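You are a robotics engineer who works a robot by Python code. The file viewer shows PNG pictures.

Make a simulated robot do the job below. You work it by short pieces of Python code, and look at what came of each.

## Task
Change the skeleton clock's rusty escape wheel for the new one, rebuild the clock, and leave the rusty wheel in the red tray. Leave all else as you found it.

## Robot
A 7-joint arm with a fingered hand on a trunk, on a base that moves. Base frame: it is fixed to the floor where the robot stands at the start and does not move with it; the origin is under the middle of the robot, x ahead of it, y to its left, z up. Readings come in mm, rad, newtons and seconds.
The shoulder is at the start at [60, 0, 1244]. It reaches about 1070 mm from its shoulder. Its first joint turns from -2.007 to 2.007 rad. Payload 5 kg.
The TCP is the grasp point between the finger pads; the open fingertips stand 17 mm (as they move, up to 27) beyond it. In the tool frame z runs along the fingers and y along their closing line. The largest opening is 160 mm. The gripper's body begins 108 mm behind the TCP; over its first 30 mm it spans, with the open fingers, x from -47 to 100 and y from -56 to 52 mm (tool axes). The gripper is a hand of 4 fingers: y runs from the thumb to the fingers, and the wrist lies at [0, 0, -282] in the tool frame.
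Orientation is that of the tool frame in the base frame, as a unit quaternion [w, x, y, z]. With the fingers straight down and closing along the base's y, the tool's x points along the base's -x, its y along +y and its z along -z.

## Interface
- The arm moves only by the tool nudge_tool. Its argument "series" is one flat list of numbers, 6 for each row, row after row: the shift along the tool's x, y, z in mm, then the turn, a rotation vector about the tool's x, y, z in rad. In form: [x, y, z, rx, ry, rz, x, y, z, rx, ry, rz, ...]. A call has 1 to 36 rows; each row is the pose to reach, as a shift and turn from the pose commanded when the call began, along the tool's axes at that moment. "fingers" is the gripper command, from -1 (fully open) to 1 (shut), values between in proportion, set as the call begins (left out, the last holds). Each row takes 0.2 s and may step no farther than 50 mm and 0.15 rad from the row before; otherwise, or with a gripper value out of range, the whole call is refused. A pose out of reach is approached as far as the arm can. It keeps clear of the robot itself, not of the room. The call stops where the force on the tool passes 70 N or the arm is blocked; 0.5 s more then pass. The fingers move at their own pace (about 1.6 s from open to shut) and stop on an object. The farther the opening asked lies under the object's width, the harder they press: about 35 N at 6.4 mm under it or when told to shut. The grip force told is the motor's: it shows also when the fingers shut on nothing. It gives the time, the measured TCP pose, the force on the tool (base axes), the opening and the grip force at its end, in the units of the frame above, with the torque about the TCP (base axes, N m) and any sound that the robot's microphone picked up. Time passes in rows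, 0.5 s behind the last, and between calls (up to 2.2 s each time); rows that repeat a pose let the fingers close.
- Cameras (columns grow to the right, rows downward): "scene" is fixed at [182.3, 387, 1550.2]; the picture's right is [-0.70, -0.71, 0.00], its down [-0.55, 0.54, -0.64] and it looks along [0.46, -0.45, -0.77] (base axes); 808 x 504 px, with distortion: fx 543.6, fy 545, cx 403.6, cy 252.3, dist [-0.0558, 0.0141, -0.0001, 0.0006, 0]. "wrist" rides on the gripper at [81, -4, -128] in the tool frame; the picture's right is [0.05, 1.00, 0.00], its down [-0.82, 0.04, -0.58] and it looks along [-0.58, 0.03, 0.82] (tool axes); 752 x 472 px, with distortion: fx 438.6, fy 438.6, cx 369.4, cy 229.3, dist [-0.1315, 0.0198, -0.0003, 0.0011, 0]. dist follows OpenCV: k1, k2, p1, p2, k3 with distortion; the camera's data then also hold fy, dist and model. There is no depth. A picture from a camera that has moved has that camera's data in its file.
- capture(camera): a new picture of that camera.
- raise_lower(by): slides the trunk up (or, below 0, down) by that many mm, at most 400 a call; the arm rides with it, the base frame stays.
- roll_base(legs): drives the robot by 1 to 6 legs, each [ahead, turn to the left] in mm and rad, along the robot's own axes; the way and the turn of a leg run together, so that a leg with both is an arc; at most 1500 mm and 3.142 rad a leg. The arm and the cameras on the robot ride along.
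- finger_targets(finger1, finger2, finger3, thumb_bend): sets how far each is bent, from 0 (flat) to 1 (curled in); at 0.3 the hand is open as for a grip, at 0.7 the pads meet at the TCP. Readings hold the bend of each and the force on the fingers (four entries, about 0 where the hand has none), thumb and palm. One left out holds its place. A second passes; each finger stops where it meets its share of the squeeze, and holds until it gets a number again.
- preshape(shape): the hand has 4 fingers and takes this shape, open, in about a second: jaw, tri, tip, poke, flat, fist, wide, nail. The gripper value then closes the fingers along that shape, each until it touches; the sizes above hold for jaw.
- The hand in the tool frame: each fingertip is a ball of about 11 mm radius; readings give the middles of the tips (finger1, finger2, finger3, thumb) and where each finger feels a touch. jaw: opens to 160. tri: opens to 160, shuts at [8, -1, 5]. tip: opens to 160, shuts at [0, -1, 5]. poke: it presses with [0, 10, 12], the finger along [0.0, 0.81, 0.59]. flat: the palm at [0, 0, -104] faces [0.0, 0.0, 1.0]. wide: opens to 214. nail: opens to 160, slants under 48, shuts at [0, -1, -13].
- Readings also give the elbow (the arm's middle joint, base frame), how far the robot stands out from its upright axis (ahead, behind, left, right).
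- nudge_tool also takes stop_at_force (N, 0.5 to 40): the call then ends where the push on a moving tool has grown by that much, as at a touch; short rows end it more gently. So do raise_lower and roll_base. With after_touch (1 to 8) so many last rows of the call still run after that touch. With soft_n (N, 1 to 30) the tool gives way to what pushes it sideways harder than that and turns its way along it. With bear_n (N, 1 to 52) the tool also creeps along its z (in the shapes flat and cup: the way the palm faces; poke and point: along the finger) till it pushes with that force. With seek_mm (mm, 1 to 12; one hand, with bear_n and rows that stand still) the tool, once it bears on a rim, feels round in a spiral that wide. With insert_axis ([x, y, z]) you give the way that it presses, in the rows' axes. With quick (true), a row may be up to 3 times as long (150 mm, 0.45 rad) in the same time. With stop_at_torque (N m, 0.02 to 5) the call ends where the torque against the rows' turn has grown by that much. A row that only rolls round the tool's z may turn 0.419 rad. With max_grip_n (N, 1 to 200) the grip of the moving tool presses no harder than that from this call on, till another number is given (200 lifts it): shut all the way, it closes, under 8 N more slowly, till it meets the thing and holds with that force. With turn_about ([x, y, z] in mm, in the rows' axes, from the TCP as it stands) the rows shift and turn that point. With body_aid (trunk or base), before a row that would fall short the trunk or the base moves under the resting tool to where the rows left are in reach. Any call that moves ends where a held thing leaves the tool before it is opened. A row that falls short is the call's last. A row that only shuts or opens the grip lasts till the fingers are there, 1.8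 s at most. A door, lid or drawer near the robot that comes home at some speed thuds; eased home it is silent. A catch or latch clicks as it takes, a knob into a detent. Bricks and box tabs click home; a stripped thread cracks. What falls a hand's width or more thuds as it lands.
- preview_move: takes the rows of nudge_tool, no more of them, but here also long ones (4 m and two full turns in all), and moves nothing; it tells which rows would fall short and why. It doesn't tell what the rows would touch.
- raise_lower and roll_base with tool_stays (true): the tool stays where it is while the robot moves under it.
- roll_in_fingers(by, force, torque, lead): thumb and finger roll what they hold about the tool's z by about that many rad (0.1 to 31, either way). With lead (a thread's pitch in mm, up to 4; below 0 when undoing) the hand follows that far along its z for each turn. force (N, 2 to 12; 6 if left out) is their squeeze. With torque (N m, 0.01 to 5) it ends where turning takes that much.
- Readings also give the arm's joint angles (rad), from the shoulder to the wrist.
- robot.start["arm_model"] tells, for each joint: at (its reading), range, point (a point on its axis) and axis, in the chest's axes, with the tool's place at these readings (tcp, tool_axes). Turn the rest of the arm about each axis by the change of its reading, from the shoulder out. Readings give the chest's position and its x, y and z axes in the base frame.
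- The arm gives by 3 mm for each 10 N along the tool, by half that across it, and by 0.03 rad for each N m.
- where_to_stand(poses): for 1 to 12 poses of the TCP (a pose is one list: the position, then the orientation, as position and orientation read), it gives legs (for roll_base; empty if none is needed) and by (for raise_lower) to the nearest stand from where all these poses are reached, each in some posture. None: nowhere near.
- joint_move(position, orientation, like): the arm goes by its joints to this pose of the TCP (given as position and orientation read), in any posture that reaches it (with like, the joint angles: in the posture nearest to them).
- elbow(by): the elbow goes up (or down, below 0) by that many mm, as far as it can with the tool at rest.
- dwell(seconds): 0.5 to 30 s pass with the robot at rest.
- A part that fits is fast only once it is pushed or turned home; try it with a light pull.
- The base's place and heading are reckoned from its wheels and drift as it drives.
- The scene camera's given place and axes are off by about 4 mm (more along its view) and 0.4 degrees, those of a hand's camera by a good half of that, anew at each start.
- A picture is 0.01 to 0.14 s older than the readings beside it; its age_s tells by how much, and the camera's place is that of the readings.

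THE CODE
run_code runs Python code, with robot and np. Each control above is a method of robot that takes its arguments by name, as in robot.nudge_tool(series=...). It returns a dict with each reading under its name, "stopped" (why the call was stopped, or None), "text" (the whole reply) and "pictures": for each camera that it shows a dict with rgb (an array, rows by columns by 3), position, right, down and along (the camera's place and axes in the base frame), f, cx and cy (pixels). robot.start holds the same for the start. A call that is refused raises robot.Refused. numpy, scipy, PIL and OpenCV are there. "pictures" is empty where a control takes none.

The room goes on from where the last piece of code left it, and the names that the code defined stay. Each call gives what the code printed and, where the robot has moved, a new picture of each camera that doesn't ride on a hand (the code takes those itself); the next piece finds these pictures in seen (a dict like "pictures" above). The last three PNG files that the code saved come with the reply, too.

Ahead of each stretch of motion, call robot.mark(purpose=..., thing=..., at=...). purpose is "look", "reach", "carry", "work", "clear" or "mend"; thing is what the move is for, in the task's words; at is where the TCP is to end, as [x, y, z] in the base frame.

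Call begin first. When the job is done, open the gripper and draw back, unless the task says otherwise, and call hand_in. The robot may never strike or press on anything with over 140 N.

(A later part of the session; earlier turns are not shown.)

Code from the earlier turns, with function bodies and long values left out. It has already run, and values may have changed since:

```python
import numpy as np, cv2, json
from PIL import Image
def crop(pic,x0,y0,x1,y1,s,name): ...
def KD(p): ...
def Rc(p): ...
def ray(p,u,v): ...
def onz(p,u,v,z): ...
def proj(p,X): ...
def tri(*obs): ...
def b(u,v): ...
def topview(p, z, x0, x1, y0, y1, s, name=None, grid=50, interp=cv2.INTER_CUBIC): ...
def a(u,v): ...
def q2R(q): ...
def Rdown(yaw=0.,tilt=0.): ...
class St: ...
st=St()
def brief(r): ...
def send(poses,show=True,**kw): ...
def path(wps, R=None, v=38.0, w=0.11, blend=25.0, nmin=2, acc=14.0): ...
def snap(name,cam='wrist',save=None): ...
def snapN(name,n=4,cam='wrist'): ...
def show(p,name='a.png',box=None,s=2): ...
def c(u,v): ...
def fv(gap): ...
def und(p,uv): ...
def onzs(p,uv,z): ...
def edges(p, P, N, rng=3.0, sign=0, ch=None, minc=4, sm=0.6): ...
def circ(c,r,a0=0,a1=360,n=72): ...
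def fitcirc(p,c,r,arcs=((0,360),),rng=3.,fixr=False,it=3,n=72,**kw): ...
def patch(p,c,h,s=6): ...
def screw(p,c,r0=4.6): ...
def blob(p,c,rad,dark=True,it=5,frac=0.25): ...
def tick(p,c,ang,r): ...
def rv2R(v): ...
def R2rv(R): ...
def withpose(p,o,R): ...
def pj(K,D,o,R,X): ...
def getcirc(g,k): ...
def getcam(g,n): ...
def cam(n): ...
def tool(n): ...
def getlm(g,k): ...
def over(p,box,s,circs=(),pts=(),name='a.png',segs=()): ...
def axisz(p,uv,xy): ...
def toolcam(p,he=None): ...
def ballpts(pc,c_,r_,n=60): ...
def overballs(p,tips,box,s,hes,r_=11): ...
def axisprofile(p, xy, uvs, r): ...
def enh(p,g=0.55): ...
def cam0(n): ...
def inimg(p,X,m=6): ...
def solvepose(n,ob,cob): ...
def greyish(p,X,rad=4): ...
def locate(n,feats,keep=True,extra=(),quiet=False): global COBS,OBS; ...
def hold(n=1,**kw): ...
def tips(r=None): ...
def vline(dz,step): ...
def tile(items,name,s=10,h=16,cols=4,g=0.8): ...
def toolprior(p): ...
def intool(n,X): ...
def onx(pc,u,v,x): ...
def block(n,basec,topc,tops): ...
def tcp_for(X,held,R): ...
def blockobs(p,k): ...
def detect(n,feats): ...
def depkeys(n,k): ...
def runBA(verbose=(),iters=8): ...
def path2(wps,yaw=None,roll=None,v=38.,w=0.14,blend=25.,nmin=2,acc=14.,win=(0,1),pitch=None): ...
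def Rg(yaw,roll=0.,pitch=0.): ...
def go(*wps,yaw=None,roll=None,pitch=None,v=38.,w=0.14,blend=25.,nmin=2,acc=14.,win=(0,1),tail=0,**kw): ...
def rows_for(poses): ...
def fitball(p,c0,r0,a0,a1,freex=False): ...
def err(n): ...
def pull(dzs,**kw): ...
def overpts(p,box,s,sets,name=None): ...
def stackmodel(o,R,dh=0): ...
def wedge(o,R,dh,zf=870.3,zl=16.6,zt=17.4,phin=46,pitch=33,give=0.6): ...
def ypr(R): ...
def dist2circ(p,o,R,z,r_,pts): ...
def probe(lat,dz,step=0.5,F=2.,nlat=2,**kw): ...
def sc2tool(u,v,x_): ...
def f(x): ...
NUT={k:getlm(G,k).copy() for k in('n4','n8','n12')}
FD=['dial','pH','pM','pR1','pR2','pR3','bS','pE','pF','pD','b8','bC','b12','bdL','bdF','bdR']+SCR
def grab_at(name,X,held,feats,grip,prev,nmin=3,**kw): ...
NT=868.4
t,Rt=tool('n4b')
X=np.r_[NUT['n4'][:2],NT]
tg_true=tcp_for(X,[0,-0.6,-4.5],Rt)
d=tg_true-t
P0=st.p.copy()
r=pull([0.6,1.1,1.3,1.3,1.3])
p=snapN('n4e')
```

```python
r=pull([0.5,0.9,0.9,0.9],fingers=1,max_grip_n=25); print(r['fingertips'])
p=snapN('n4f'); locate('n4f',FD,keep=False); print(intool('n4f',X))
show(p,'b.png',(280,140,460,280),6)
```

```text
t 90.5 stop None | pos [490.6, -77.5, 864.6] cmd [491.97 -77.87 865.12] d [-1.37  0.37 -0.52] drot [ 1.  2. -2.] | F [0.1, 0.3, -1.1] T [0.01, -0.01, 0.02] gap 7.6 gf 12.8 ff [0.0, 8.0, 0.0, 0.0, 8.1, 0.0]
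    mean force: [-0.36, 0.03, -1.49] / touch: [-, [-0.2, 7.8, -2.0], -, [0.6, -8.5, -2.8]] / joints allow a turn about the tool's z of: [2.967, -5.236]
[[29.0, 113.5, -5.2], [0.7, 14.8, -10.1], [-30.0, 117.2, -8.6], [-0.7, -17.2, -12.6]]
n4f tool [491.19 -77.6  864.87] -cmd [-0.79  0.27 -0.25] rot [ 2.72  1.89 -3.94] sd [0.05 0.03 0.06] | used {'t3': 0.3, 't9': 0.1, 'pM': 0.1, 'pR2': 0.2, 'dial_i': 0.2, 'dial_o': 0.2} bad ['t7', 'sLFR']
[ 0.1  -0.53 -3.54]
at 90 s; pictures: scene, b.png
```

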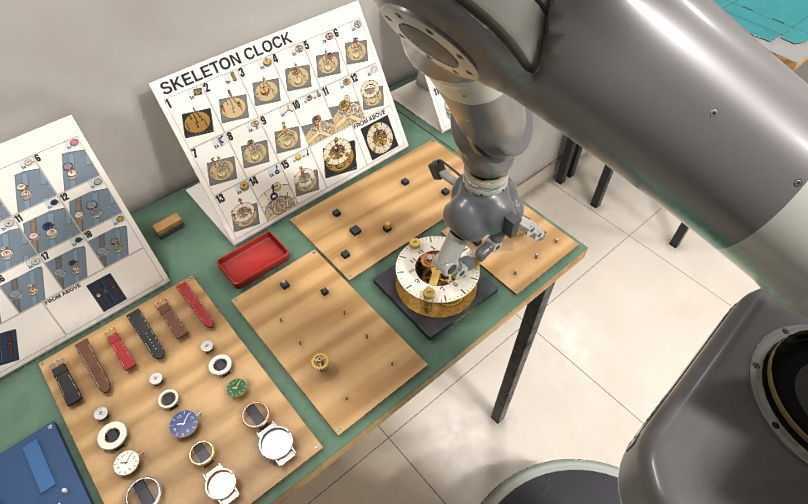

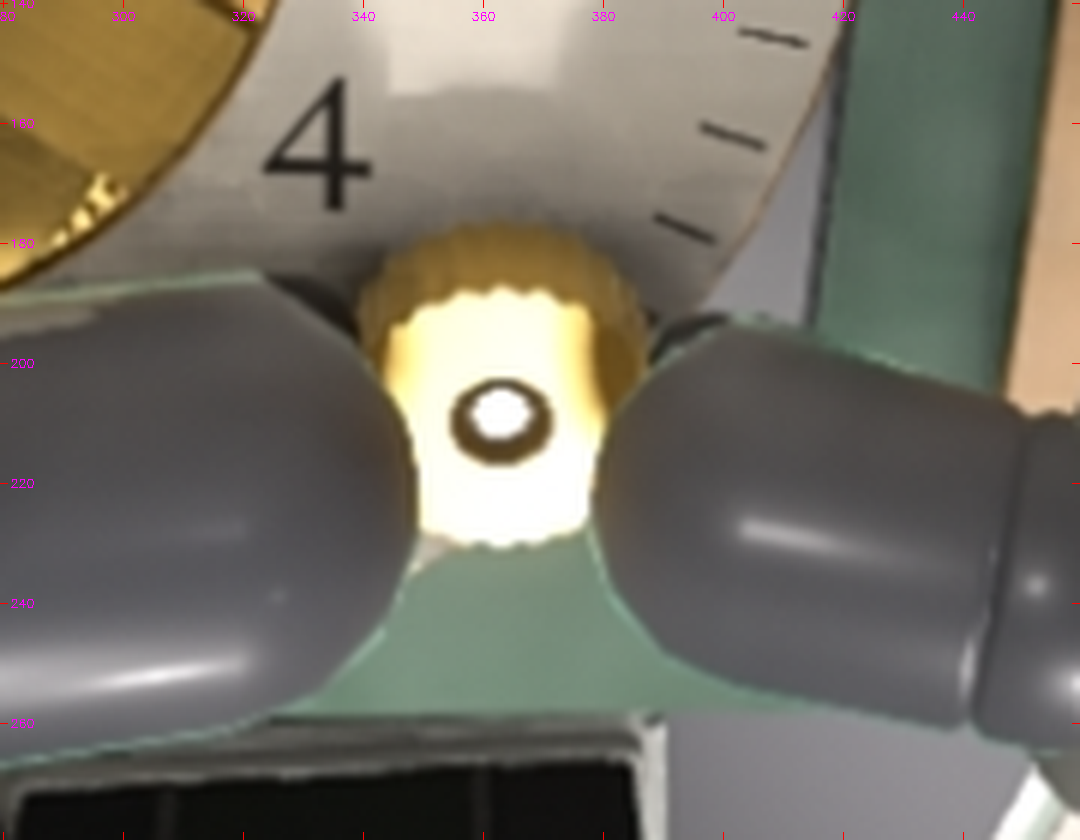

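```python
r=pull([0.3,0.6,0.9,1.2,1.5,1.5]); print(r['fingertips'],r.get('heard'))
p=snapN('n4g'); locate('n4g',FD,keep=False); print(intool('n4g',X))
show(p,'b.png',(280,140,460,280),6)
```

```text
t 92.2 stop None | pos [491.6, -76.8, 865.6] cmd [491.97 -77.87 866.62] d [-0.37  1.07 -1.02] drot [ 1.  2. -2.] | F [1.5, 2.2, -2.4] T [-0.02, 0.05, 0.01] gap 5.1 gf 25.0 ff [0.1, 19.3, 0.1, 0.0, 20.8, 0.0]
    touch: [-, [-0.5, 8.4, -1.5], -, [0.2, -9.5, -0.3]] / joints allow a turn about the tool's z of: [2.967, -5.236]
[[29.9, 97.9, 2.6], [0.7, 14.8, -10.1], [-30.1, 102.9, 0.4], [-0.7, -17.2, -12.6]] None
n4g tool [491.19 -77.56 865.51] -cmd [-0.78  0.31 -1.11] rot [ 3.53  1.35 -3.78] sd [0.04 0.03 0.06] | used {'t3': 0.3, 't9': 0.1, 'pM': 0.0, 'pR2': 0.1, 'sLFR': 0.4, 'dial_i': 0.2, 'dial_o': 0.2} bad ['t7', 'pR1']
[ 0.1  -0.5  -2.91]
at 92 s; pictures: scene, b.png
```

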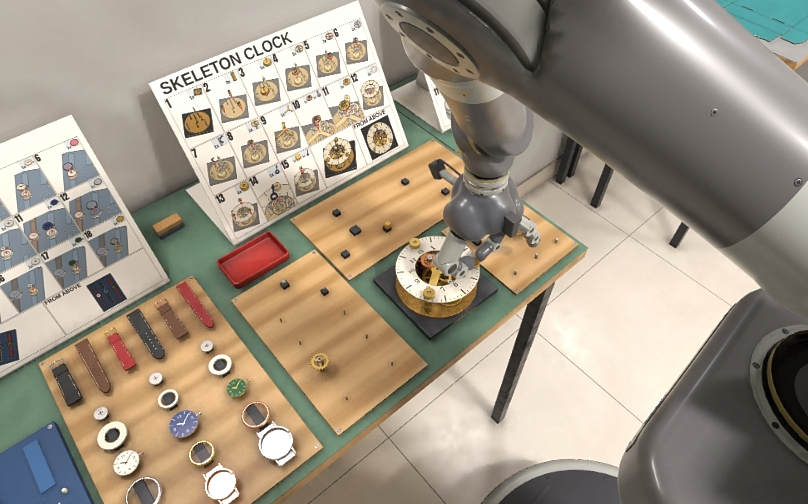

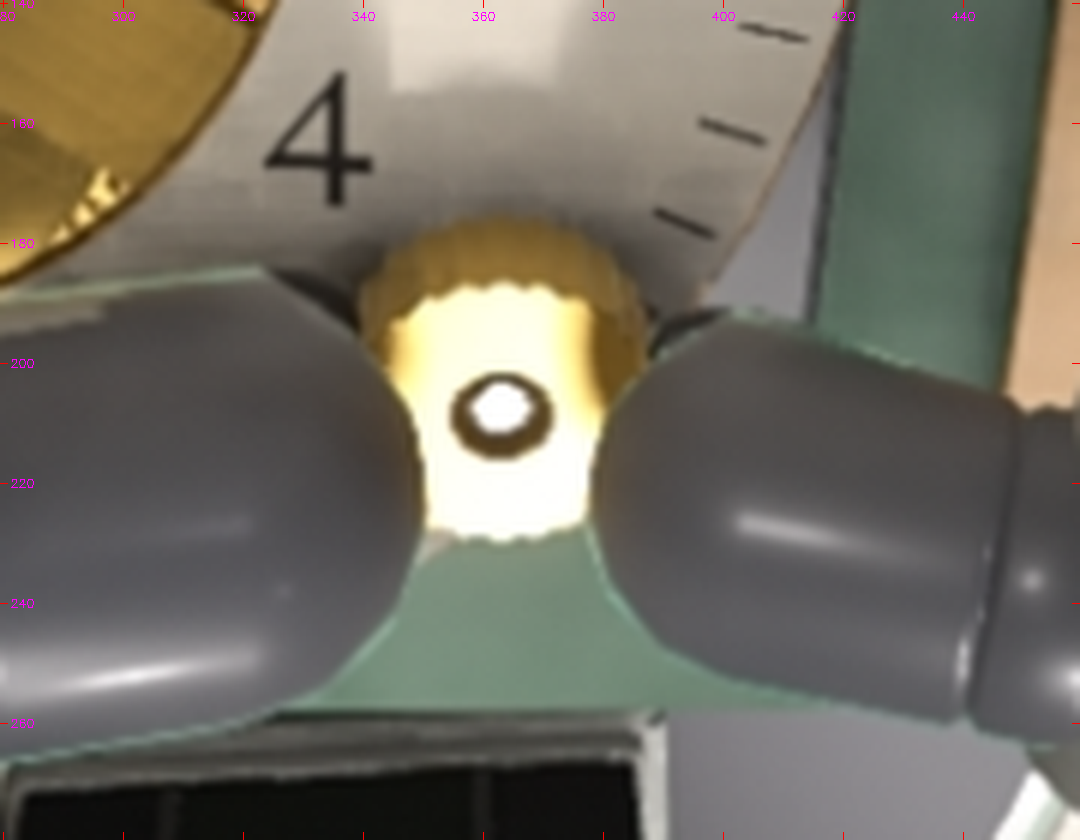

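```python
r=pull([0.5,1.0,1.5,2.0,2.0]); print(r['fingertips'],r.get('heard'))
p=snapN('n4h'); locate('n4h',FD,keep=False); print(intool('n4h',X))
show(p,'b.png',(280,140,460,280),6)
```

```text
t 93.3 stop None | pos [490.7, -77.9, 863.7] cmd [491.97 -77.87 868.62] d [-1.27 -0.03 -4.92] drot [ 1.  4. -2.] | F [0.0, 0.0, -8.2] T [-0.01, 0.0, -0.01] gap 3.2 gf 25.3 ff [0.1, 19.3, 0.1, 0.0, 19.0, 0.0]
    touch: [-, [0.5, 7.4, -0.7], -, [-0.6, -8.7, -1.2]] / joints allow a turn about the tool's z of: [2.967, -5.236]
[[29.9, 94.8, 3.2], [0.4, 14.0, -9.9], [-29.6, 95.1, 4.2], [-0.7, -17.2, -12.6]] None
n4h tool [491.17 -77.89 866.21] -cmd [-0.8  -0.02 -2.41] rot [ 2.46  3.19 -3.59] sd [0.05 0.03 0.06] | used {'t3': 0.2, 't9': 0.2, 'pM': 0.2, 'pR2': 0.3, 'sLFR': 0.2, 'dial_i': 0.2, 'dial_o': 0.3} bad ['t7', 'pR1']
[ 0.08 -0.86 -2.22]
at 93 s; pictures: scene, b.png
```

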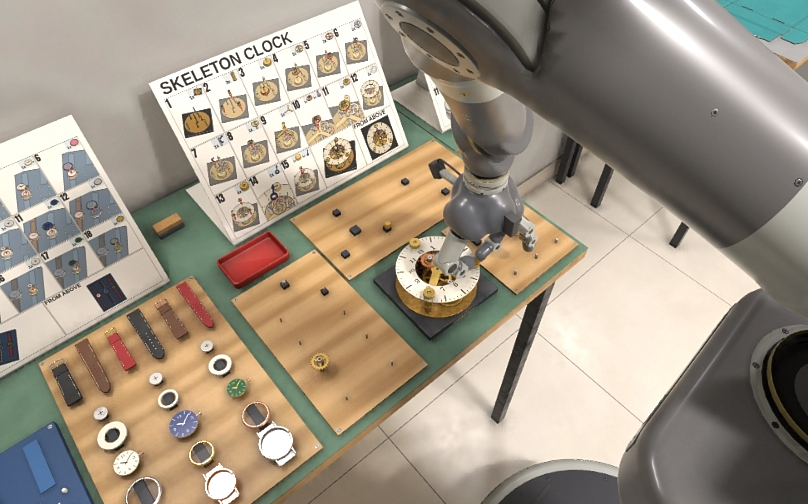

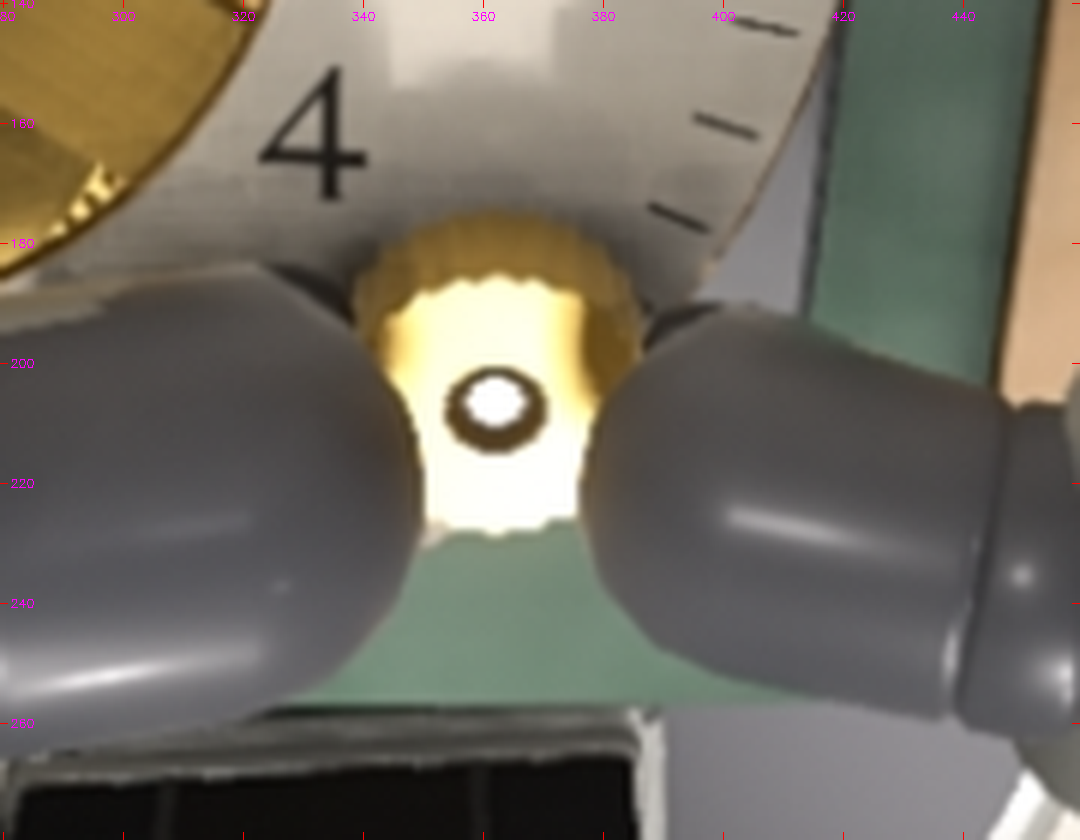

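```python
r=pull([0.6,1.2,1.8,1.8]); print(r['fingertips'],r.get('heard'))
p=snapN('n4i'); locate('n4i',FD,keep=False); print(intool('n4i',X))
show(p,'b.png',(280,140,460,280),6)
```

```text
t 94.2 stop None | pos [490.9, -76.4, 867.3] cmd [491.97 -77.87 870.42] d [-1.07  1.47 -3.12] drot [ 1.  2. -2.] | F [-1.1, 0.4, -9.4] T [-0.03, -0.01, -0.01] gap 2.6 gf 25.4 ff [0.0, 18.9, 0.1, 0.1, 19.1, 0.1]
    touch: [-, [-0.1, 7.3, -1.4], -, [0.0, -10.5, 0.6]] / joints allow a turn about the tool's z of: [2.967, -5.236]
[[29.9, 94.8, 3.2], [0.4, 14.0, -9.9], [-29.6, 95.1, 4.2], [0.2, -17.3, -12.3]] None
n4i tool [491.45 -78.13 867.24] -cmd [-0.52 -0.26 -3.18] rot [ 6.6   3.68 -3.66] sd [0.06 0.04 0.1 ] | used {'t3': 0.3, 't9': 0.4, 'pR2': 1.1, 'sLFR': 0.2, 'dial_i': 0.4, 'dial_o': 0.4} bad ['t7', 'pM', 'pR1']
[-0.21 -1.1  -1.19]
at 94 s; pictures: scene, b.png
```

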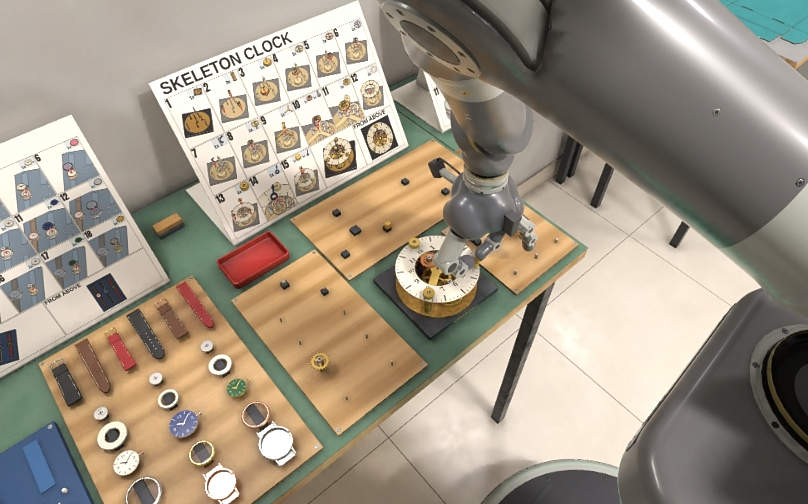

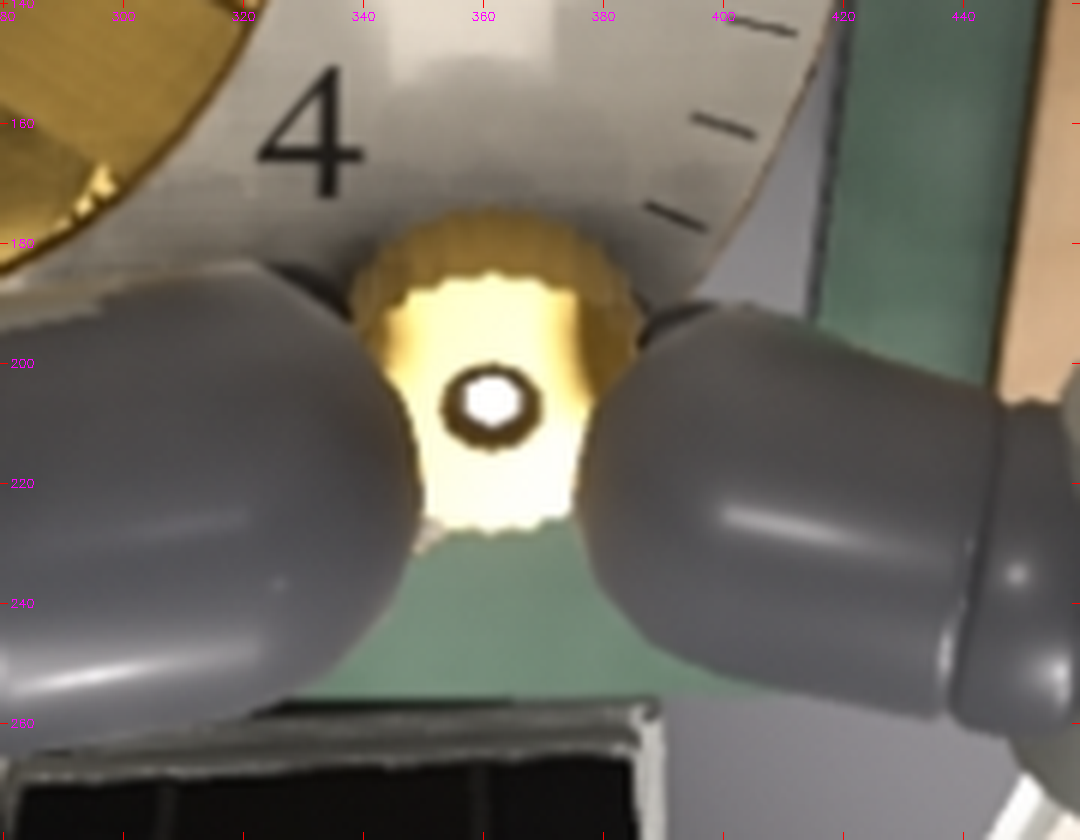

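```python
def shift(a,b,box):
    x0,y0,x1,y1=box
    A=cv2.cvtColor(st.pics[a]['rgb'][y0:y1,x0:x1],cv2.COLOR_RGB2GRAY).astype(np.float32); B=cv2.cvtColor(st.pics[b]['rgb'][y0:y1,x0:x1],cv2.COLOR_RGB2GRAY).astype(np.float32)
    W=np.eye(2,3,dtype=np.float32)
    try:
        cc,W=cv2.findTransformECC(A,B,W,cv2.MOTION_TRANSLATION,(3,100,1e-6),None,3); return np.round(W[:,2],2)
    except Exception as e: return None
boxes={'dial3':(335,85,420,125),'dial9':(30,85,110,125),'dial4':(315,145,345,180),'nut8':(65,170,135,228),'stack':(645,35,725,130),'bS':(640,0,700,35),'pinR2':(590,185,625,220),'pH':(525,0,575,32)}
for a,b in (('n4f','n4g'),('n4g','n4h'),('n4h','n4i')):
    print(a,b,{k:shift(a,b,v) for k,v in boxes.items()})
s=snapN('s8',cam='scene')
I=np.hstack([show(st.pics['sc'],None,(365,225,505,345),5),show(s,None,(365,225,505,345),5)]); Image.fromarray(I).save('a.png')
print({k:shift('sc','s8',v) for k,v in {'baseF':(415,318,450,345),'baseL':(368,262,392,295),'baseR':(478,275,502,305),'dialL':(392,255,415,295)}.items()})
```

```text
n4f n4g {'dial3': array([ 0.18, -0.67], dtype=float32), 'dial9': array([ 1.19, -0.87], dtype=float32), 'dial4': array([ 0.19, -0.79], dtype=float32), 'nut8': array([ 0.94, -1.09], dtype=float32), 'stack': array([-0.55, -0.44], dtype=float32), 'bS': array([-0.53, -0.05], dtype=float32), 'pinR2': array([-0.33, -0.4 ], dtype=float32), 'pH': array([-0.61,  0.16], dtype=float32)}
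n4g n4h {'dial3': array([-1.01, -0.73], dtype=float32), 'dial9': array([-0.15, -0.51], dtype=float32), 'dial4': array([-0.9 , -0.83], dtype=float32), 'nut8': array([-0.2 , -0.82], dtype=float32), 'stack': array([-1.86, -0.9 ], dtype=float32), 'bS': array([-1.76, -0.71], dtype=float32), 'pinR2': array([-2.05, -1.05], dtype=float32), 'pH': array([-1.78, -0.56], dtype=float32)}
n4h n4i {'dial3': array([-0.7 , -0.23], dtype=float32), 'dial9': array([ 1.84, -0.68], dtype=float32), 'dial4': array([-0.33, -0.35], dtype=float32), 'nut8': array([ 1.75, -1.47], dtype=float32), 'stack': array([-2.25, -0.25], dtype=float32), 'bS': array([-2.  ,  0.49], dtype=float32), 'pinR2': array([-0.97, -0.9 ], dtype=float32), 'pH': array([-1.14,  0.47], dtype=float32)}
{'baseF': array([ 0.17, -0.11], dtype=float32), 'baseL': array([-0.03,  0.07], dtype=float32), 'baseR': array([-0.53, -0.56], dtype=float32), 'dialL': array([-0.46,  0.03], dtype=float32)}
at 94 s; pictures: a.png
```

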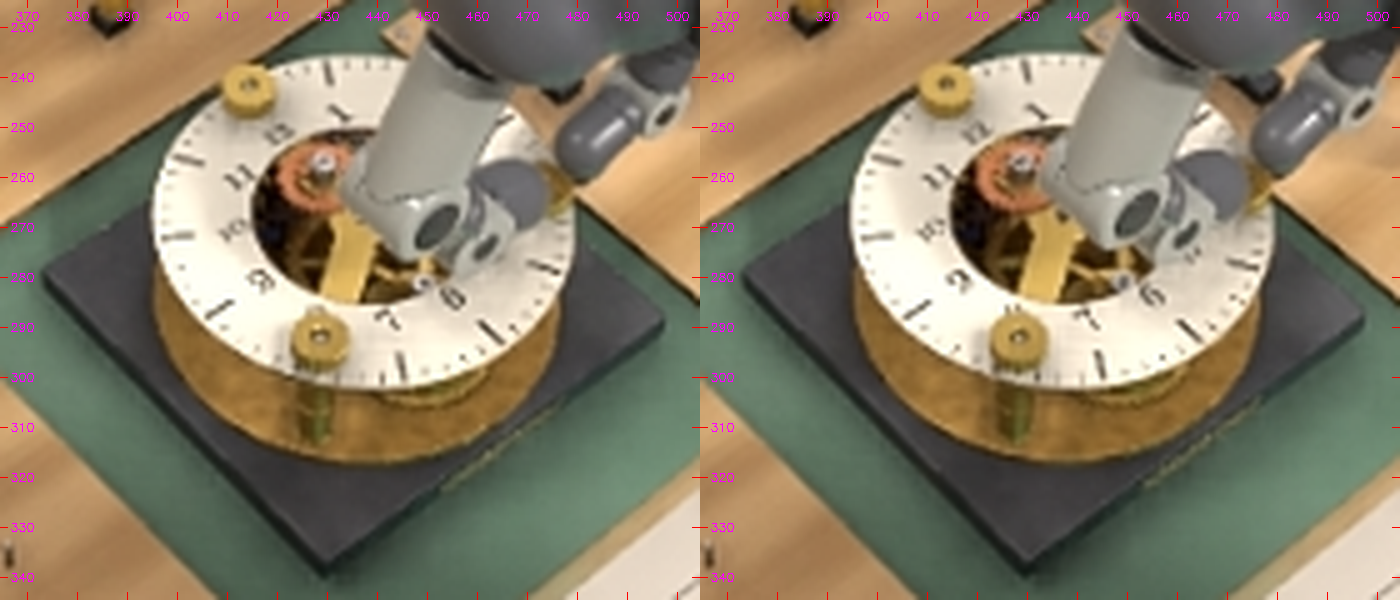

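```python
def twist(degs,dzs=None,held=(0.1,-0.6,0),pre=(),**kw):
    P0=st.p.copy(); R0_=st.R.copy(); C=P0+R0_@np.array(held,float); pp=[(P0+[0,0,z],R0_) for z in pre]
    z0=pre[-1] if len(pre) else 0.
    for i,a in enumerate(degs):
        R=Rg(st.yaw+a,st.roll,st.pitch); pp.append((C-R@np.array(held,float)+[0,0,z0+(dzs[i] if dzs is not None else 0)],R))
    r=send(pp,**kw); st.yaw+=degs[-1]; return r
r=twist([2,5,8,11,14,17,20],pre=(-1.5,-3.2,-4.6),stop_at_torque=0.15); print(r['fingertips'],r.get('heard'),r['orientation'])
p=snapN('n4j'); locate('n4j',FD,keep=False); print(intool('n4j',X))
show(p,'b.png',(280,140,460,280),6)
```

```text
t 96.6 stop None | pos [490.5, -77.9, 865.4] cmd [492.18 -77.89 865.82] d [-1.68 -0.01 -0.42] drot [-1.  0.  0.] | F [1.1, -1.6, 0.3] T [-0.02, 0.0, 0.02] gap 2.9 gf 25.0 ff [0.0, 23.4, 0.0, 0.1, 20.7, 0.0]
    touch: [-, [0.2, 7.0, -1.6], -, [-0.3, -8.6, -1.3]] / joints allow a turn about the tool's z of: [3.316, -4.887]
[[29.9, 94.8, 3.2], [0.4, 14.0, -9.9], [-29.6, 95.1, 4.2], [0.1, -17.0, -13.6]] None [0.018, 0.992, 0.128, 0.002]
n4j tool [491.66 -77.97 866.31] -cmd [-0.52 -0.09  0.48] rot [-0.39  0.15 -8.34] sd [0.05 0.04 0.08] | used {'t2': 0.4, 't7': 1.0, 'pH': 0.5, 'sLFR': 0.2, 'bS': 0.2, 'dial_i': 0.2, 'dial_o': 0.3} bad ['t3', 't6', 'pM', 'pR1']
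[-0.06 -0.97 -2.13]
at 97 s; pictures: scene, b.png
```

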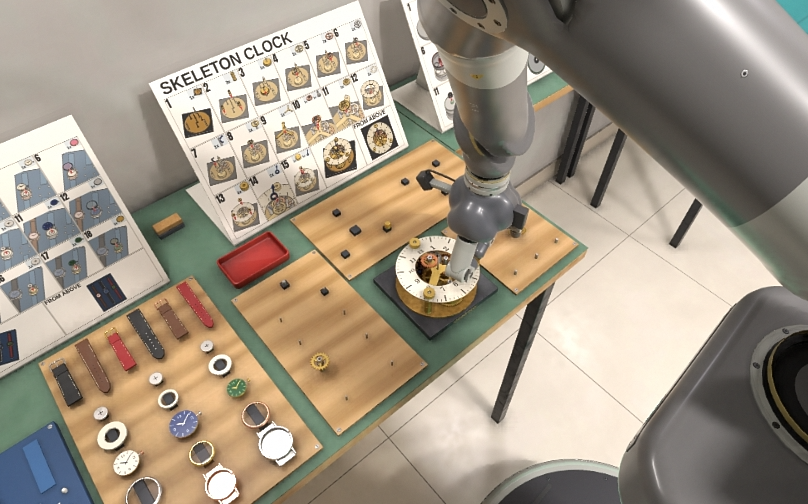

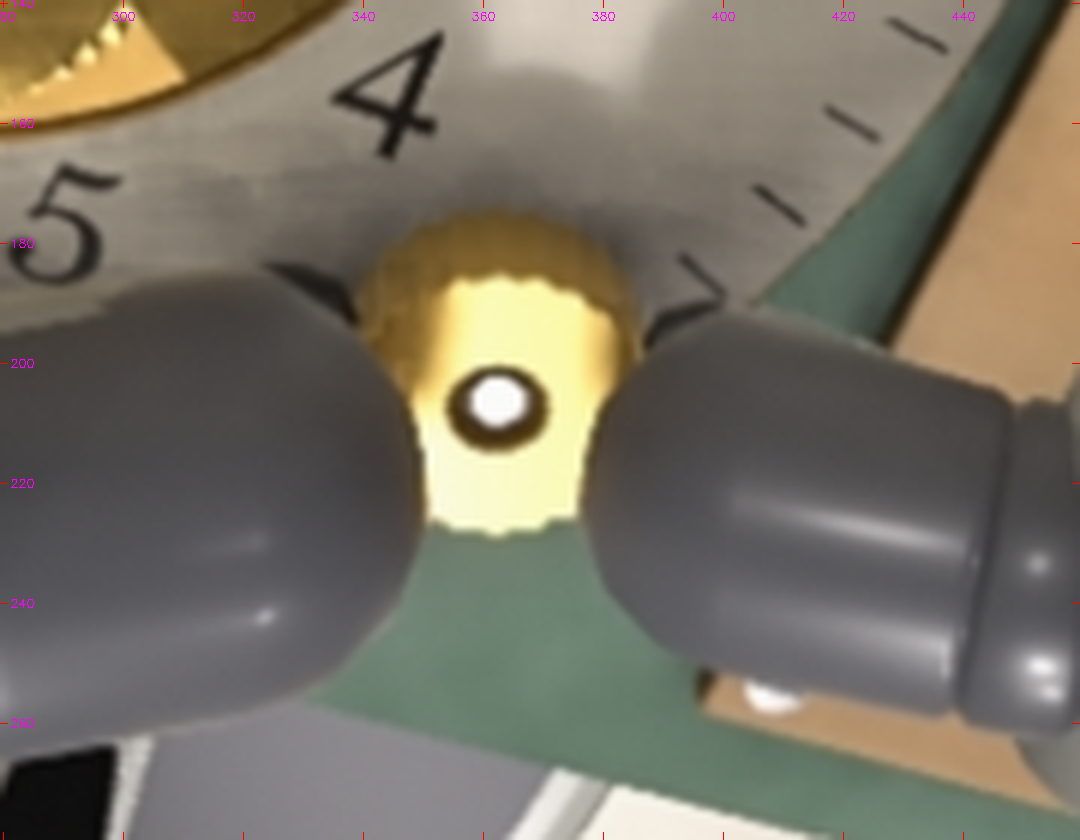

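```python
pc=toolcam(st.pics['n4j'])
def onx(pc,uv,x):
    d=ray(pc,uv); 
    if isinstance(d,tuple): d=d[1]
    o=np.array(pc['position']); d=np.array(d).ravel(); return o+d*(x-o[0])/d[0]
for nm,uv,x in (('fDIP',(495,213),11),('fPIP',(612,287),12),('tIP',(231,198),13),('tMP',(97,262),15)): print(nm,onx(toolcam(st.pics['n4chk']),uv,x))
r=twist([4,11,19,27,35,43,48,50],dzs=[.6,1.1,1.4,1.6,1.8,1.9,2.0,2.0],held=(0,-0.8,0),stop_at_torque=0.15); print(r['fingertips'],r.get('heard'))
p=snapN('n4k'); locate('n4k',FD,keep=False); print(intool('n4k',X))
show(p,'b.png',(280,140,460,280),6); show(p,'a.png',None,1.6)
```

```text
Traceback (most recent call last):
  File "code82", line 6, in <module>
    for nm,uv,x in (('fDIP',(495,213),11),('fPIP',(612,287),12),('tIP',(231,198),13),('tMP',(97,262),15)): print(nm,onx(toolcam(st.pics['n4chk']),uv,x))
                                                                                                                    ~~~^^^^^^^^^^^^^^^^^^^^^^^^^^^^^^^^
  File "code82", line 3, in onx
    d=ray(pc,uv);
TypeError: ray() missing 1 required positional argument: 'v'
at 97 s; pictures: none, as the robot has not moved
```

```python
def onx(pc,uv,x):
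    d=np.array(ray(pc,*uv)).ravel()[-3:]; o=np.array(pc['position']); return o+d*(x-o[0])/d[0]
for nm,uv,x in (('fDIP',(495,213),11),('fPIP',(612,287),12),('tIP',(231,198),13),('tMP',(97,262),15)): print(nm,onx(toolcam(st.pics['n4chk']),uv,x))
r=twist([4,11,19,27,35,43,48,50],dzs=[.6,1.1,1.4,1.6,1.8,1.9,2.0,2.0],held=(0,-0.8,0),stop_at_torque=0.15); print(r['fingertips'],r.get('heard'))
p=snapN('n4k'); locate('n4k',FD,keep=False); print(intool('n4k',X))
show(p,'b.png',(280,140,460,280),6); show(p,'a.png',None,1.6)
```

```text
fDIP [ 11.    40.05 -19.53]
fPIP [ 12.    62.9  -53.43]
tIP [ 13.   -40.81 -20.55]
tMP [ 15.   -65.23 -54.96]
t 98.4 stop None | pos [493.2, -78.2, 865.9] cmd [492.7  -77.45 867.82] d [ 0.5  -0.75 -1.92] drot [ 4. -4. -0.] | F [-1.9, 0.6, -6.3] T [-0.03, -0.01, -0.03] gap 2.9 gf 24.7 ff [0.0, 19.9, 0.0, 0.0, 21.3, 0.0]
    touch: [-, [0.6, 7.0, 0.2], -, [-0.7, -8.8, -0.4]] / joints allow a turn about the tool's z of: [4.189, -4.014]
[[29.9, 94.8, 3.2], [0.4, 14.0, -9.9], [-29.6, 95.1, 4.2], [0.1, -17.5, -11.9]] None
n4k tool [492.41 -77.65 866.34] -cmd [-0.29 -0.2  -1.48] rot [  1.36  -0.57 -12.11] sd [0.05 0.07 0.09] | used {'t1': 1.2, 't2': 1.0, 't3': 0.8, 't5': 1.1, 'pR2': 1.4, 'pR3': 0.4, 'sRFR': 1.1, 'dial_i': 0.3, 'dial_o': 0.4} bad ['t6', 'pH', 'sRBL']
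[ 0.15 -1.18 -2.1 ]
at 98 s; pictures: scene, b.png, a.png
```

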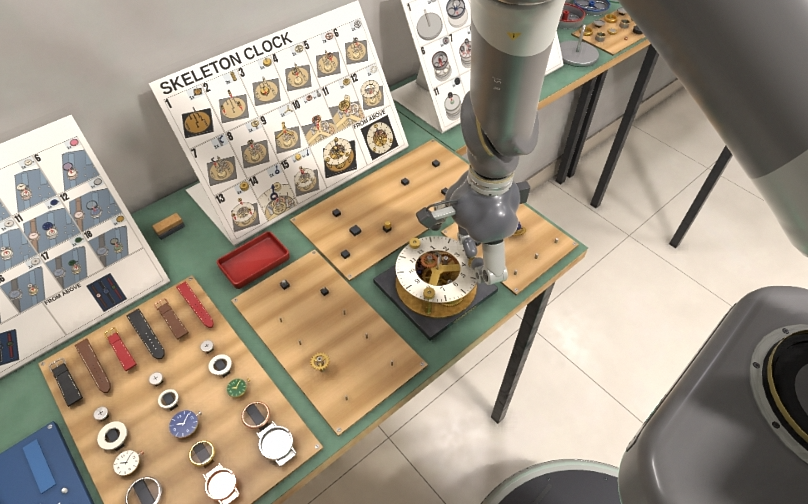

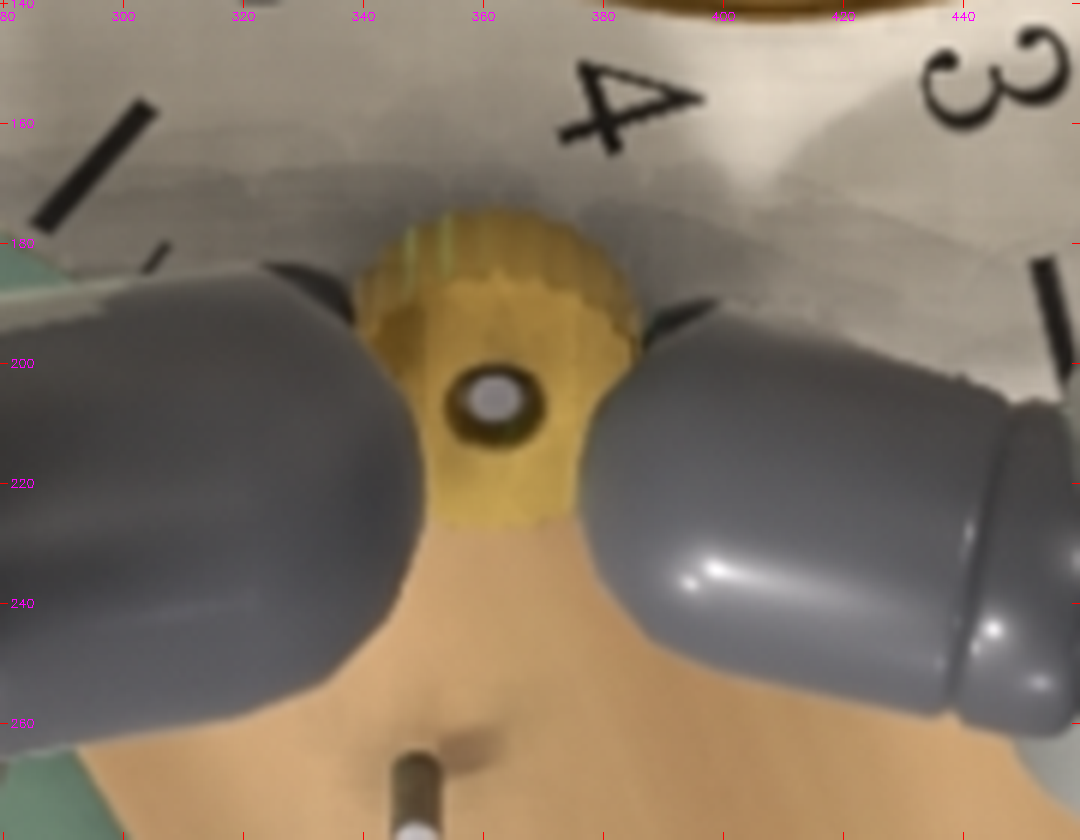

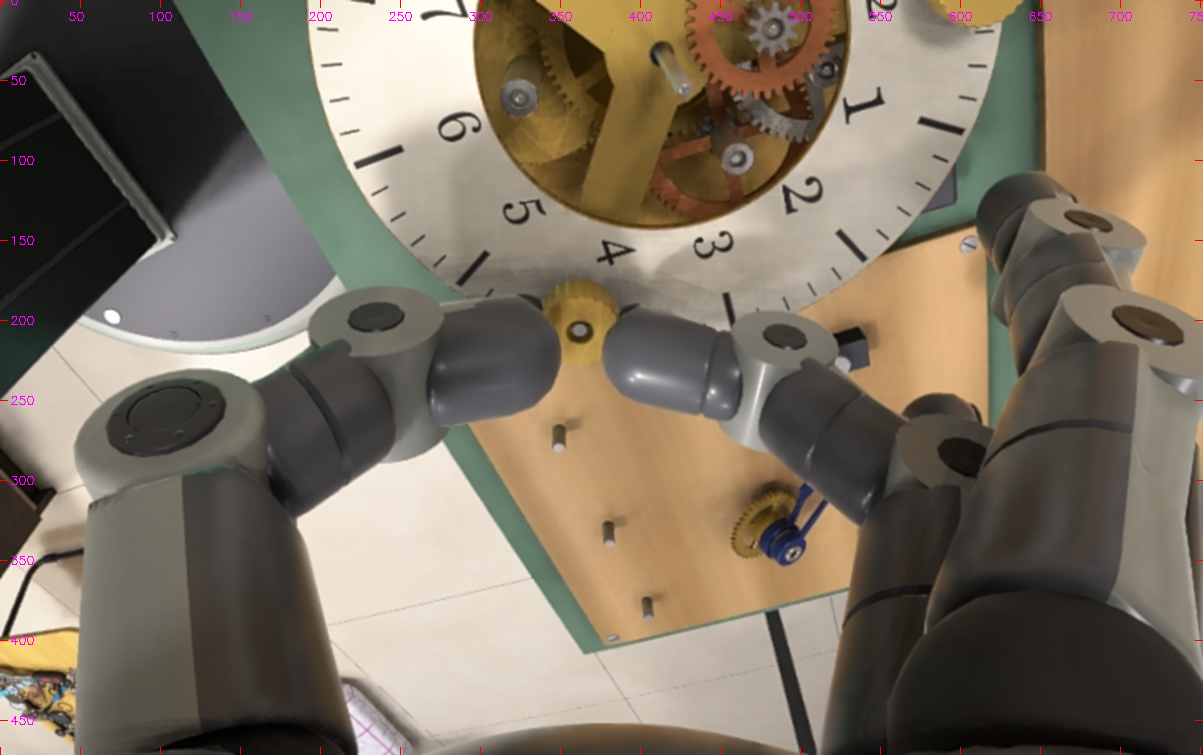

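```python
ims=[]
for n in ('n4c','n4h','n4j','n4k'):
    p=st.pics[n]; pc=toolcam(p)
    ims.append(show(p,None,(347,193,377,223),12))
Image.fromarray(np.hstack(ims)).save('a.png')
def ell(p,c,r0,r1,sign,n=48):
    g=cv2.cvtColor(p['rgb'],cv2.COLOR_RGB2GRAY).astype(np.float32); g=(g/255.)**2.2; pts=[]
    from scipy.ndimage import map_coordinates
    for a in np.linspace(0,2*np.pi,n,endpoint=False):
        rr=np.arange(r0,r1,0.1); d=np.array([np.cos(a),0.83*np.sin(a)])
        v=map_coordinates(g,[c[1]+rr*d[1],c[0]+rr*d[0]],order=3); dv=np.gradient(v)*sign; w=np.clip(dv-0.5*dv.max(),0,None); k=(rr*w).sum()/w.sum(); pts.append(np.array(c)+k*d)
    e=cv2.fitEllipse(np.array(pts,np.float32)); return np.array(e[0]),np.array(e[1])
for n,c in (('n4c',(363.4,211)),('n4f',(362.5,209.5)),('n4g',(362.5,208.3)),('n4h',(361.7,207.3)),('n4i',(361,207)),('n4j',(362,207.3)),('n4k',(361.7,207))):
    p=st.pics[n]; a=ell(p,c,6.3,10.5,1); b=ell(p,(c[0],c[1]-1.2),2.5,6.3,-1); print(n,a,b,'diff',b[0]-a[0])
```

```text
n4c (array([363.58, 211.54]), array([14.54, 17.76])) (array([363.51, 210.24]), array([7.71, 8.44])) diff [-0.07 -1.3 ]
n4f (array([363.1 , 209.92]), array([14.87, 17.59])) (array([363.01, 208.43]), array([7.79, 8.89])) diff [-0.09 -1.48]
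n4g (array([363.16, 208.92]), array([14.86, 17.6 ])) (array([363.06, 207.5 ]), array([7.69, 8.86])) diff [-0.1  -1.43]
n4h (array([362.19, 207.9 ]), array([14.87, 17.56])) (array([362.08, 206.41]), array([7.68, 8.83])) diff [-0.12 -1.49]
n4i (array([361.41, 207.42]), array([14.9 , 17.52])) (array([361.52, 206.24]), array([7.67, 8.61])) diff [ 0.11 -1.18]
n4j (array([362.48, 207.74]), array([14.91, 17.77])) (array([362.52, 206.34]), array([7.69, 8.37])) diff [ 0.04 -1.4 ]
n4k (array([362.11, 207.31]), array([15.02, 17.65])) (array([361.97, 205.95]), array([7.18, 8.01])) diff [-0.14 -1.37]
at 98 s; pictures: a.png
```

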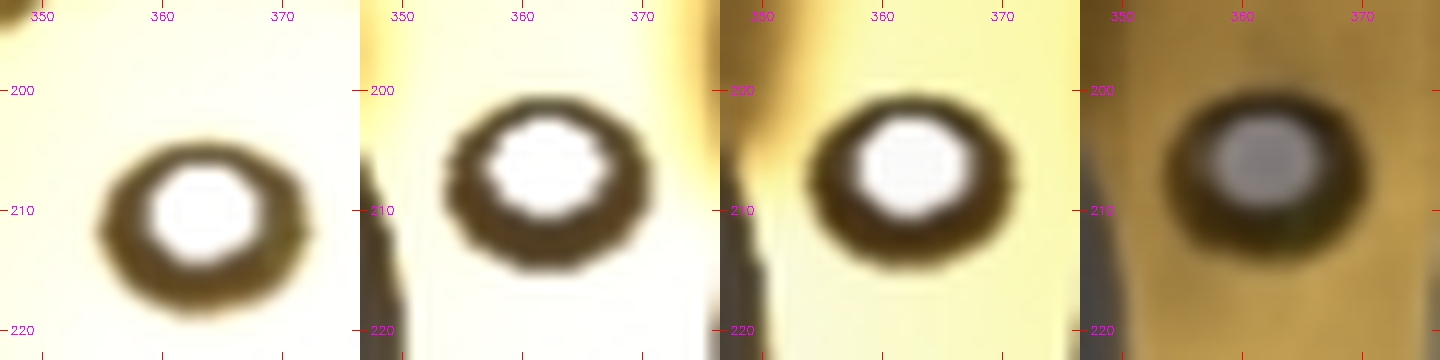

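```python
print(st.last['bend'])
r=pull([-1.6])
r=robot.finger_targets(finger1=0.0,finger3=0.0); st.last=r; print(r['text'])
p=snapN('n4l'); locate('n4l',FD,keep=False); print(intool('n4l',X))
show(p,'a.png',None,1.6)
```

```text
[0.27, 0.73, 0.27, 0.59]
t 98.7 stop None | pos [493.2, -78.2, 865.8] cmd [492.7  -77.45 866.22] d [ 0.5  -0.75 -0.42] drot [ 4. -4. -2.] | F [-1.3, 0.3, -0.4] T [-0.02, -0.02, -0.01] gap 2.8 gf 25.2 ff [0.1, 21.5, 0.0, 0.0, 22.7, 0.1]
    touch: [-, [0.1, 7.9, -1.4], -, [0.6, -8.8, 0.4]] / joints allow a turn about the tool's z of: [4.189, -4.014]
t: 99.7
position: [493.1, -78.2, 865.7]
orientation: [0.014, 0.845, 0.534, 0.012]
force: [-1.7, -0.6, 0.1]
mean force: [-1.31, -0.08, -0.37]
wrist_torque: [0.0, 0.01, -0.01]
finger_gap: 128.5
grasp_force: 21.7
shape: fingers
bend: [0.04, 0.73, 0.04, 0.59]
finger forces: [0.1, 21.5, 0.2, 0.0, 22.3, 0.0]
fingertips: [[30.0, 122.4, -13.9], [0.4, 14.0, -9.9], [-29.4, 123.4, -13.2], [-0.6, -16.9, -13.4]]
touch: [-, [-0.3, 7.0, -0.7], -, [0.4, -8.9, 0.0]]
joint angles: [-0.326, 0.801, -0.559, 2.154, 0.923, 0.513, -0.761]
elbow: [350.1, 77.0, 1485.6]
trunk travel left (down, up): [-852.0, 138.0]
robot x, y, heading: [-3.9, -0.0, -0.003]
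stands out: [634.0, 302.0, 345.0, 345.0]
chest position: [0.3, 0.2, 1243.0]
chest axes: [[1.0, 0.0, 0.0], [0.0, 1.0, -0.0001], [0.0, 0.0001, 1.0]]
n4l tool [492.24 -77.47 866.34] -cmd [-0.47 -0.01  0.12] rot [ 4.   -4.51 -3.45] sd [0.05 0.06 0.09] | used {'t1': 0.8, 't2': 0.4, 't5': 0.9, 'pR2': 0.3, 'pR3': 0.8, 'sRFR': 0.5, 'sRBL': 0.4, 'dial_i': 0.3, 'dial_o': 0.4} bad ['t3', 't6', 'pH']
[ 0.07 -0.93 -2.1 ]
at 100 s; pictures: scene, a.png
```

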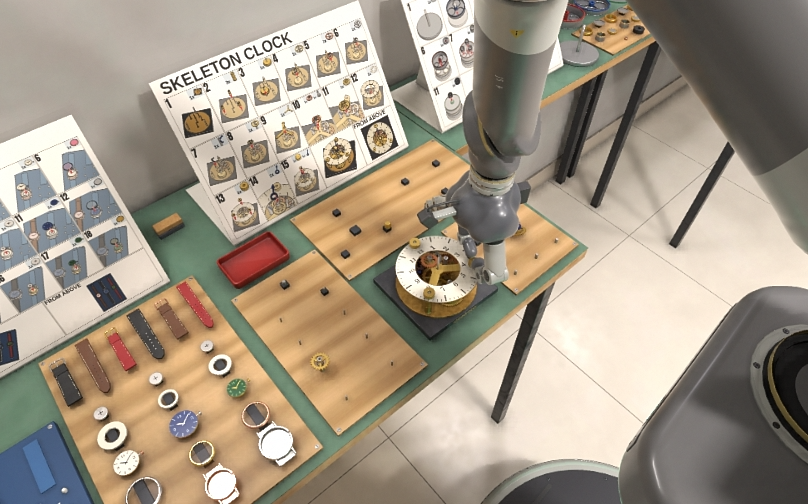

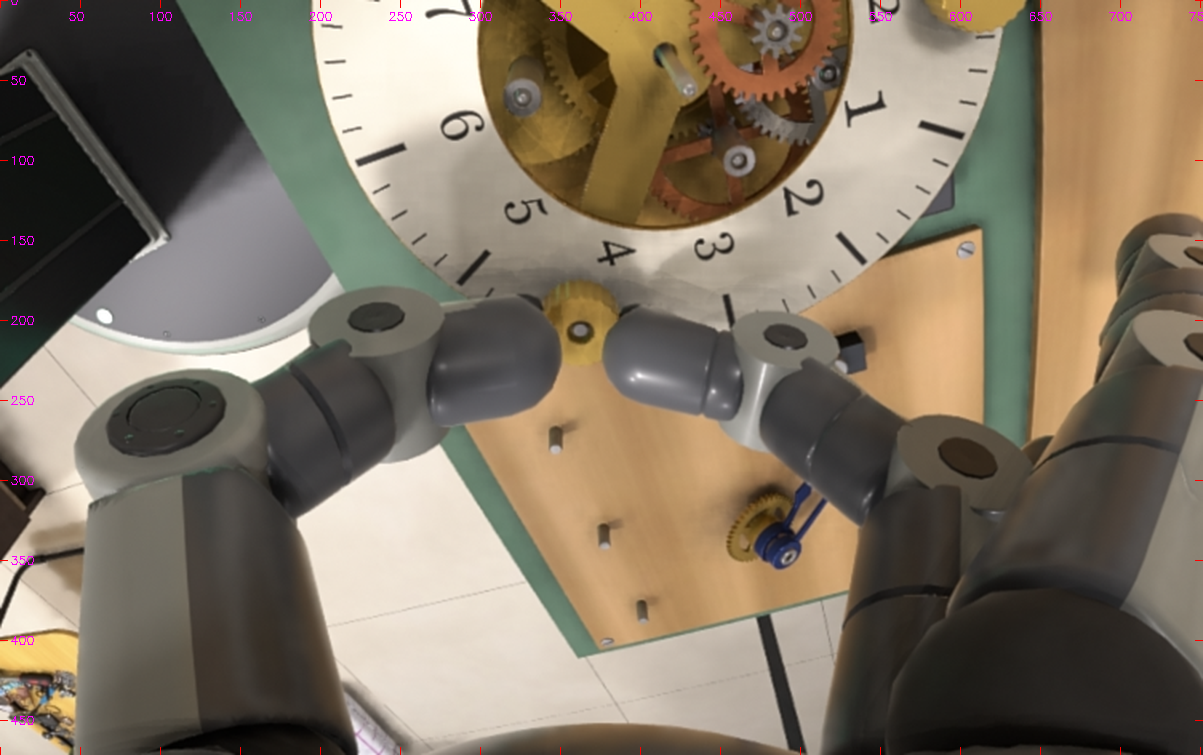

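```python
st.p=st.p
dg=[4,11,19,27,35,43,51,59,67,75,83,91,99,107,114,119,120]
r=twist(dg,dzs=[min(1.1,.4*(i+1)) for i in range(len(dg))],held=(0.1,-0.8,0),stop_at_torque=0.15); print(r['fingertips'],r.get('heard'))
p=snapN('n4m'); locate('n4m',FD,keep=False); print(intool('n4m',X))
a=ell(p,(362,207),6.3,10.5,1); b=ell(p,(362,206),2.5,6.3,-1); print(a,b,b[0]-a[0])
show(p,'b.png',(280,140,460,280),6); show(p,'a.png',None,1.6)
```

```text
t 103.4 stop None | pos [491.6, -76.2, 867.9] cmd [492.05 -76.22 867.32] d [-0.45  0.02  0.58] drot [-1. -1. -2.] | F [-0.6, 0.2, -0.8] T [0.03, 0.0, 0.01] gap 131.2 gf 21.1 ff [0.0, 21.2, 0.0, 0.0, 21.4, 0.0]
    touch: [-, [-0.5, 7.2, -1.5], -, [-0.5, -9.2, -0.2]] / joints allow a turn about the tool's z of: [6.283, -1.745]
[[29.4, 126.2, -16.0], [0.4, 14.0, -9.9], [-30.2, 125.0, -15.5], [-0.6, -16.9, -13.4]] None
n4m tool [491.36 -76.11 866.99] -cmd [-0.69  0.11 -0.33] rot [-2.15 -0.25 -4.87] sd [0.04 0.04 0.06] | used {'t1': 0.4, 't2': 0.6, 't5': 0.6, 't6': 0.6, 't7': 0.9, 't11': 0.3, 'pM': 0.3, 'pR2': 0.2, 'pR3': 0.8, 'sRBL': 0.5, 'sBFR': 0.2, 'sBFL': 0.4, 'sLBR': 0.9, 'sLFR': 0.2, 'b8': 0.1, 'bC': 0.2, 'dial_i': 0.3, 'dial_o': 0.3} bad ['t10']
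[ 0.08 -0.82 -1.43]
(array([362.24, 206.83]), array([13.89, 17.71])) (array([362.2 , 205.44]), array([6.96, 8.27])) [-0.05 -1.39]
at 103 s; pictures: scene, b.png, a.png
```

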